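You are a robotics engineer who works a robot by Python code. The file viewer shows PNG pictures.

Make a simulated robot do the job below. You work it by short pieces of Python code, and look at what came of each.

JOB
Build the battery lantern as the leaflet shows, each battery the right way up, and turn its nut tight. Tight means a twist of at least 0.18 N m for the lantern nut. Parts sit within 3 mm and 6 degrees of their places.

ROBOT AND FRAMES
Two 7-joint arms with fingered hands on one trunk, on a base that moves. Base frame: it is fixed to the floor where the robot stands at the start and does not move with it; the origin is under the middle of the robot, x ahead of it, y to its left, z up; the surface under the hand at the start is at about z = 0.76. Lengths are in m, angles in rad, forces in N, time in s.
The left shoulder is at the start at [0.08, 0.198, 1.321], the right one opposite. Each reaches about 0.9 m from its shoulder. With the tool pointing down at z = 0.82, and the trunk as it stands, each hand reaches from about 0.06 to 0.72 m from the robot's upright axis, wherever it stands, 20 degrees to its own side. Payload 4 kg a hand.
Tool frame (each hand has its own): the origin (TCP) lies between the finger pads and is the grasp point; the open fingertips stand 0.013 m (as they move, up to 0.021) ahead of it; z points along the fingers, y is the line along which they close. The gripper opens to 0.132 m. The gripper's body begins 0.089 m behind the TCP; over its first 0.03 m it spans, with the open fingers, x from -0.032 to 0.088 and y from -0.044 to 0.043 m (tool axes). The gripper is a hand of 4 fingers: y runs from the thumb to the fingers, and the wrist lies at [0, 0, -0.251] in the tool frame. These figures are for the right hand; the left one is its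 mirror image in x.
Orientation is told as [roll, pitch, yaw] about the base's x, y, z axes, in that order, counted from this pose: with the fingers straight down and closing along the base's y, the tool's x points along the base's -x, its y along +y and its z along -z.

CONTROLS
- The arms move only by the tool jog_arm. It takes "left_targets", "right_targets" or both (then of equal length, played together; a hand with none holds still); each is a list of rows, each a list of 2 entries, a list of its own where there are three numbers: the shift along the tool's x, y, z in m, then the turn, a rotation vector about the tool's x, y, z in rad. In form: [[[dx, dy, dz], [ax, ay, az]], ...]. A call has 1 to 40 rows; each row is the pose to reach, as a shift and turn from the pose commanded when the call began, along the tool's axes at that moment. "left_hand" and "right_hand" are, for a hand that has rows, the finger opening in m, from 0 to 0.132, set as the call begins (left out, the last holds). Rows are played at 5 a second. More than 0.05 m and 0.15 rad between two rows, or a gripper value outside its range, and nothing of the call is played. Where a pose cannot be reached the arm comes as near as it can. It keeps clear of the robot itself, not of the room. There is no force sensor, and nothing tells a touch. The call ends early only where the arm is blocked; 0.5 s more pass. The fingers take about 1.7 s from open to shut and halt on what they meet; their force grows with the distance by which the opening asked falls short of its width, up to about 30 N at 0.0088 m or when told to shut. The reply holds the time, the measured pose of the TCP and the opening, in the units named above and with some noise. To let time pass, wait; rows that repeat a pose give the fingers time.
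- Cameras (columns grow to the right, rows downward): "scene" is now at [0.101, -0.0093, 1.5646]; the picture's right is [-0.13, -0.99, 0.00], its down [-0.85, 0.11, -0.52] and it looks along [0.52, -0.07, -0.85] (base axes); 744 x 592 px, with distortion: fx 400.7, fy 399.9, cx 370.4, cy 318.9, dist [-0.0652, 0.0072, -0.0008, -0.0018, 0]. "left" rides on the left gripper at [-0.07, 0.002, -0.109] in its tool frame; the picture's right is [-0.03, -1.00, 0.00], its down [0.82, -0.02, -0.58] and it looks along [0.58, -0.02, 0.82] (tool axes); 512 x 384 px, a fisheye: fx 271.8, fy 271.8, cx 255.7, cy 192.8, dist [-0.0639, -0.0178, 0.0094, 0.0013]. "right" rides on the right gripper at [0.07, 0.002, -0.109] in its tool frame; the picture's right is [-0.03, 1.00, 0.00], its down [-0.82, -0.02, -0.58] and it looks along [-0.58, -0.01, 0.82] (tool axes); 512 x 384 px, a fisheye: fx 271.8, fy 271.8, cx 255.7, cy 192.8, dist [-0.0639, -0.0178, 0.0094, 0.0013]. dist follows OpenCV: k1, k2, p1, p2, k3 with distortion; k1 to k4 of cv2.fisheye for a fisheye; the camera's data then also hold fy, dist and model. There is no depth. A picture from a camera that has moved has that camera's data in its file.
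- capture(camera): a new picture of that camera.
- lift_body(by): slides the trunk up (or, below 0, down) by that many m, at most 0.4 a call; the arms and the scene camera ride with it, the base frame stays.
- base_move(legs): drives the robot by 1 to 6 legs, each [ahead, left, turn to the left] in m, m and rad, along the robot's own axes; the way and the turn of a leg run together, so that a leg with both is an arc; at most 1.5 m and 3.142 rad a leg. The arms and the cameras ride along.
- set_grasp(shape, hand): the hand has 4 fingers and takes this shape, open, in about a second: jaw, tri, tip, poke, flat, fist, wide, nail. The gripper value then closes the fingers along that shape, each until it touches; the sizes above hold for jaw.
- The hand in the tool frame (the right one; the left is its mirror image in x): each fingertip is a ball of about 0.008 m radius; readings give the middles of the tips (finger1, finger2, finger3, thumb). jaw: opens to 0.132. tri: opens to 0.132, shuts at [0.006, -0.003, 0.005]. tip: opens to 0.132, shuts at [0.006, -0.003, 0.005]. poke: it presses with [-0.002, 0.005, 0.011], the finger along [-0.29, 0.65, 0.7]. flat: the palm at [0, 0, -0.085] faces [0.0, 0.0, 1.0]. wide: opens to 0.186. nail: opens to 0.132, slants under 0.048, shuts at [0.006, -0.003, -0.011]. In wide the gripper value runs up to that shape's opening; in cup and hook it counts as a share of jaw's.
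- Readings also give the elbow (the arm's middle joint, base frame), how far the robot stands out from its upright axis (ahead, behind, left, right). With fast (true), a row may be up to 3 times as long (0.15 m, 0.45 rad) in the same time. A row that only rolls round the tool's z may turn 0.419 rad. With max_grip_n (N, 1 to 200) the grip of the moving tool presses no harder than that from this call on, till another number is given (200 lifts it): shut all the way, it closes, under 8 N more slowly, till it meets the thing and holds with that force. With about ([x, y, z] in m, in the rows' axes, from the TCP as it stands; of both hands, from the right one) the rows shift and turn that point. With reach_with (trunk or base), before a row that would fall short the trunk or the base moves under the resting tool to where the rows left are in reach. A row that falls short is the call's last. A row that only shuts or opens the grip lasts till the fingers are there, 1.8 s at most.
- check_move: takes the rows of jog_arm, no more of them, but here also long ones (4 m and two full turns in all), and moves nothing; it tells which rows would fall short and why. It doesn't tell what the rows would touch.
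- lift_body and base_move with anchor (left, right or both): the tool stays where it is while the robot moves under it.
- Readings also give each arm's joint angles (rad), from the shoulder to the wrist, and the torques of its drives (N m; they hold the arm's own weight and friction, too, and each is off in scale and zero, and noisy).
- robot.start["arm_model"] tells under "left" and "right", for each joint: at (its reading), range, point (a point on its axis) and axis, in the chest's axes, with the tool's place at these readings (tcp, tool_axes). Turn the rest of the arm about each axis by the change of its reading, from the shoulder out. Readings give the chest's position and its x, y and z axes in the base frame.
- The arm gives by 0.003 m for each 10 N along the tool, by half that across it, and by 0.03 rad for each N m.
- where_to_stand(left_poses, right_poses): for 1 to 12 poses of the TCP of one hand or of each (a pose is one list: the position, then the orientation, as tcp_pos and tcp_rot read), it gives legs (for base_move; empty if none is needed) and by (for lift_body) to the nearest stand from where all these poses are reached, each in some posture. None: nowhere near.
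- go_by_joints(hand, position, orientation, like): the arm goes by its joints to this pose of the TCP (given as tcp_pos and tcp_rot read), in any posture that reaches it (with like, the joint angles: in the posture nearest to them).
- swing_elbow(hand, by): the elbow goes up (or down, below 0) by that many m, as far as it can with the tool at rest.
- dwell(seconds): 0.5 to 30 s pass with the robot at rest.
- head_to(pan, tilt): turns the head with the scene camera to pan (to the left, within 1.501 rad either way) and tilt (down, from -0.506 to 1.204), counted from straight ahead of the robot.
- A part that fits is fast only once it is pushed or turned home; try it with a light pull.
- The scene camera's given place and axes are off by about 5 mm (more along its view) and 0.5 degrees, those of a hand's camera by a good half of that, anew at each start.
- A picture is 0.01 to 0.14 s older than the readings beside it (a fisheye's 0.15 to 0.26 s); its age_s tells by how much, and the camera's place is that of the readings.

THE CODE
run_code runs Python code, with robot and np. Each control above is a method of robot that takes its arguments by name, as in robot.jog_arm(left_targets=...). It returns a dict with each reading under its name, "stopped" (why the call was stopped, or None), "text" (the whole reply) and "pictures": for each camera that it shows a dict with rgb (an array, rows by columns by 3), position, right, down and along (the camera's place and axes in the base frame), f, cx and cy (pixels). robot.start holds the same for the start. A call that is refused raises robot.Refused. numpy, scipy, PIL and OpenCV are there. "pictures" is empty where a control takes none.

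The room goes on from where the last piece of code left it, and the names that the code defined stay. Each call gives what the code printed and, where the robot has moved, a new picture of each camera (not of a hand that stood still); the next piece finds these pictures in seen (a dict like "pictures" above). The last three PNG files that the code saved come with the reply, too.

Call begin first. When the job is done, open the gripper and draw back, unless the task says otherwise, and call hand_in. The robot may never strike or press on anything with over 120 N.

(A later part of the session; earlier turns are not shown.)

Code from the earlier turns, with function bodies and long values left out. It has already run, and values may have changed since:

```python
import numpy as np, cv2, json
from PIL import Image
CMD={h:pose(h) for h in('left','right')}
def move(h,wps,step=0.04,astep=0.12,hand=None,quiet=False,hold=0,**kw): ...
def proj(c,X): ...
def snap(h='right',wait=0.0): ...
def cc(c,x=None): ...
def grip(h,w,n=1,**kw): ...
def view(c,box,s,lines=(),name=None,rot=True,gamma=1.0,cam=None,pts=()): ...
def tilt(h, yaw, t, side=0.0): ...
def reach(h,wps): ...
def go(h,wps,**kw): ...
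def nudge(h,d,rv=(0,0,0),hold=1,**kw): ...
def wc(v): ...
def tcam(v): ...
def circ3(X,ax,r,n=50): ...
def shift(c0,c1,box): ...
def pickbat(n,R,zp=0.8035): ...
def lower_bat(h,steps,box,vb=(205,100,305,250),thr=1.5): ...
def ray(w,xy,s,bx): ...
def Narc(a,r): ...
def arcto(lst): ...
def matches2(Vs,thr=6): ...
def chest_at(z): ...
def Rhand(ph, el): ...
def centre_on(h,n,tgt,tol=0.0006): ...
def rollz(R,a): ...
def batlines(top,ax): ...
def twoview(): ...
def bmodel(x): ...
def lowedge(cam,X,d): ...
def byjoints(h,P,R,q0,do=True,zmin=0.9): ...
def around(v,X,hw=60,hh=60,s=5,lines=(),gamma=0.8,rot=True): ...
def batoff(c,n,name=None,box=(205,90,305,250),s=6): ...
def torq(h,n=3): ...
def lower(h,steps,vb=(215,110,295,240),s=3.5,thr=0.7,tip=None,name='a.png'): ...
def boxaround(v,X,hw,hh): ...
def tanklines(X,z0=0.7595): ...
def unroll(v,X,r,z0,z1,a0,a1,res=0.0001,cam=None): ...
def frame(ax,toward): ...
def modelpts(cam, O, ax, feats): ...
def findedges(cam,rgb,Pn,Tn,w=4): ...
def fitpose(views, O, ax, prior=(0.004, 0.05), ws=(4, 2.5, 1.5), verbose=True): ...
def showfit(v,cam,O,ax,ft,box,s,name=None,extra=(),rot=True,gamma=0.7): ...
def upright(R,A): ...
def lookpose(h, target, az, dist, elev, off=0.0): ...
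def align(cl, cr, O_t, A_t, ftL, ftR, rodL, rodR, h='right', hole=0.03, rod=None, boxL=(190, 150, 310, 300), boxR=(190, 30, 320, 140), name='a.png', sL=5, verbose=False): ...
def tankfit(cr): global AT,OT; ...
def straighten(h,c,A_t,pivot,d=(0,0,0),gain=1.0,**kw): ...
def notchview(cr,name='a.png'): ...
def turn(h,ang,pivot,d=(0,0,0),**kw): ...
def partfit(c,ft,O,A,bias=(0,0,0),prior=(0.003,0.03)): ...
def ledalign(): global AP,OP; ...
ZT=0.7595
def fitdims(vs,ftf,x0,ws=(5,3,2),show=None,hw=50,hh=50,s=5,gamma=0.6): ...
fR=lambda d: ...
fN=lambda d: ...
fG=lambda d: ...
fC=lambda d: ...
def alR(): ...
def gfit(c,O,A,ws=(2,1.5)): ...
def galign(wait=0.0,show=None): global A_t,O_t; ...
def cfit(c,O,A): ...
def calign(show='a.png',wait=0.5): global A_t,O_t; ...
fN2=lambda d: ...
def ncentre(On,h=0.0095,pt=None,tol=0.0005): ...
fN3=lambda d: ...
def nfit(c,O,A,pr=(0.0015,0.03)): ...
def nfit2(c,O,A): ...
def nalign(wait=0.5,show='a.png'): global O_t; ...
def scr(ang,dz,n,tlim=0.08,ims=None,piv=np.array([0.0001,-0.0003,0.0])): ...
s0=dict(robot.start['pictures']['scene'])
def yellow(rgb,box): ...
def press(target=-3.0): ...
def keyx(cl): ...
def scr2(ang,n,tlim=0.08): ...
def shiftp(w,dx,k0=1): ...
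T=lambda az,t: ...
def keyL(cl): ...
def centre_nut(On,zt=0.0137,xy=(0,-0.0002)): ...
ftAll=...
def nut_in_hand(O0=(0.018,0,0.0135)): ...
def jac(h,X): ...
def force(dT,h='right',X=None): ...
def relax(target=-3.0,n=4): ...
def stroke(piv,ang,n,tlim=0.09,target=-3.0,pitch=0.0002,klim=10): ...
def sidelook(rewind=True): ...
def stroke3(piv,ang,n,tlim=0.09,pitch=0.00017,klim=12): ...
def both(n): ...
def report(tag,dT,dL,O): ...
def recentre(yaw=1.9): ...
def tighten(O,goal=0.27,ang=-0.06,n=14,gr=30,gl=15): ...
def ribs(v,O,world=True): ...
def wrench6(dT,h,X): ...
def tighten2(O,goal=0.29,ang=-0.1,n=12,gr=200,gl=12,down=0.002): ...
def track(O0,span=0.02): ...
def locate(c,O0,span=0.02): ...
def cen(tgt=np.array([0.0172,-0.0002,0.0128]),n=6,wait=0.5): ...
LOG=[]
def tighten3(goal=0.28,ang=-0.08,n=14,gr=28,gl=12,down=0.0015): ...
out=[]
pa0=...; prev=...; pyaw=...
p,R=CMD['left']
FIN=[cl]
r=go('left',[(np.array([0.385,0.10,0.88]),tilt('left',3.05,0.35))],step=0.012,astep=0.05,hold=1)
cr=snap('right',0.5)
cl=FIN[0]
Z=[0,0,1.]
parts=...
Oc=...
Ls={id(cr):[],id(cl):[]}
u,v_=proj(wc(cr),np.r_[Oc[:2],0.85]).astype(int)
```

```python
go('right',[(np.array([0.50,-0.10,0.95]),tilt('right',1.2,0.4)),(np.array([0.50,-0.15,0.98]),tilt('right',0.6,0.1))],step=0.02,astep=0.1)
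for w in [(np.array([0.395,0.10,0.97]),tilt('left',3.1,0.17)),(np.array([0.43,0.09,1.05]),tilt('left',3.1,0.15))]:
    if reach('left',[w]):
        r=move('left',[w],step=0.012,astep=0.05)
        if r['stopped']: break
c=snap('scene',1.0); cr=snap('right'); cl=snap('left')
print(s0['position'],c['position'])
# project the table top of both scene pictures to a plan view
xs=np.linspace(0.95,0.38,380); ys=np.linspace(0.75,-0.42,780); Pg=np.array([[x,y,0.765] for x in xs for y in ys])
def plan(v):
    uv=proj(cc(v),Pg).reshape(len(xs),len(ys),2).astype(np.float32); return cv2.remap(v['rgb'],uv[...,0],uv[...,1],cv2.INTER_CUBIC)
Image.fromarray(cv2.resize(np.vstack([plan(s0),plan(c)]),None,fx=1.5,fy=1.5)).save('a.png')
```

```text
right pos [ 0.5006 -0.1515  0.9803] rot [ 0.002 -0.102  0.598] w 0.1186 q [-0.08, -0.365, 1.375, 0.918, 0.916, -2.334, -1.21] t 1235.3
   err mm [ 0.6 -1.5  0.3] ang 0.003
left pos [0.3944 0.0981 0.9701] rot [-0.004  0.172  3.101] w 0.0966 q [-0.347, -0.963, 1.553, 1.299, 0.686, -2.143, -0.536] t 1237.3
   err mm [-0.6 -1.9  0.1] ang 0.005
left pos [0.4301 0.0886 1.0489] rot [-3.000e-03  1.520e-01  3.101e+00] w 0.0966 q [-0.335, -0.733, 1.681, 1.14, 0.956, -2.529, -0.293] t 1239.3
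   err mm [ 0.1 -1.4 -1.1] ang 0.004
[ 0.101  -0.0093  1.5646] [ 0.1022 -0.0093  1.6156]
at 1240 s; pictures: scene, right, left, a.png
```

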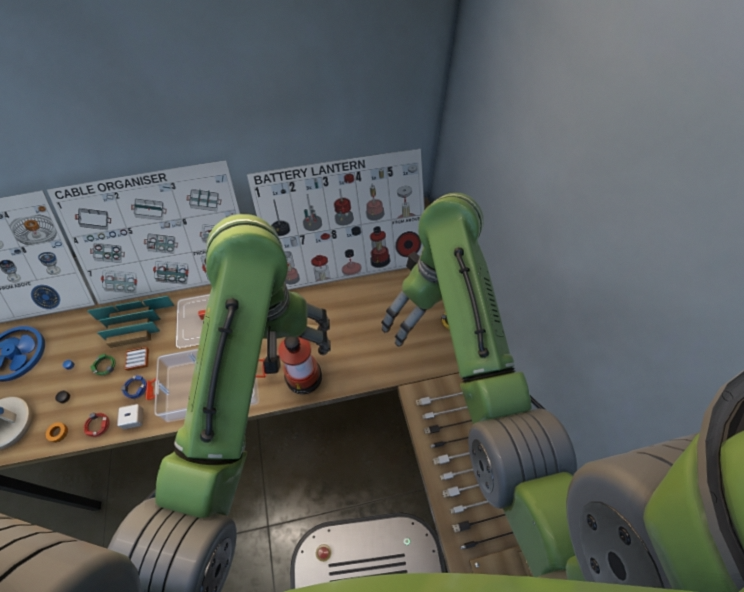

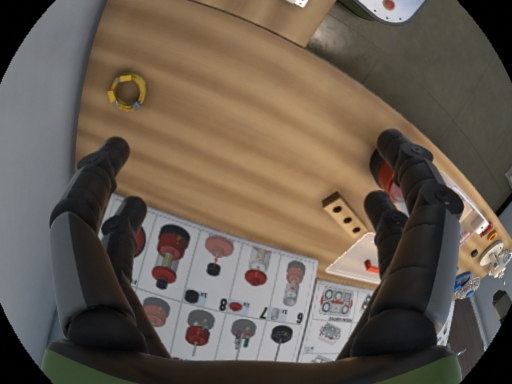

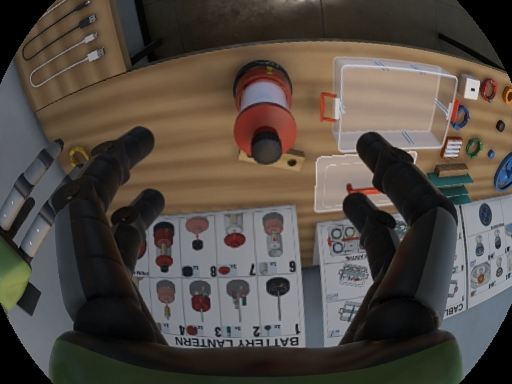

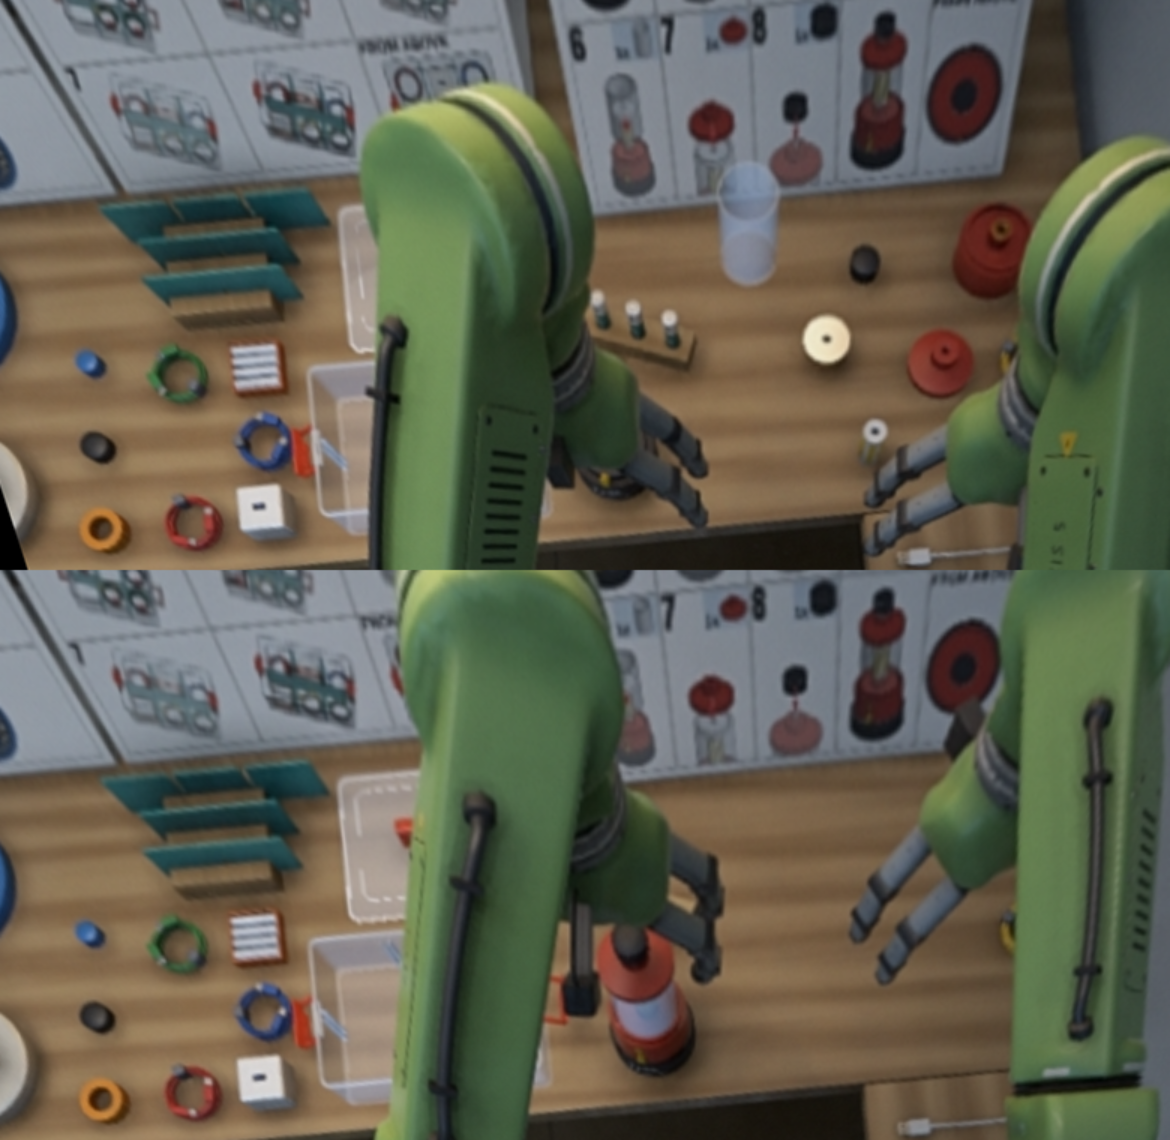

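Request:
hand_in()

```text
Handed in.
```

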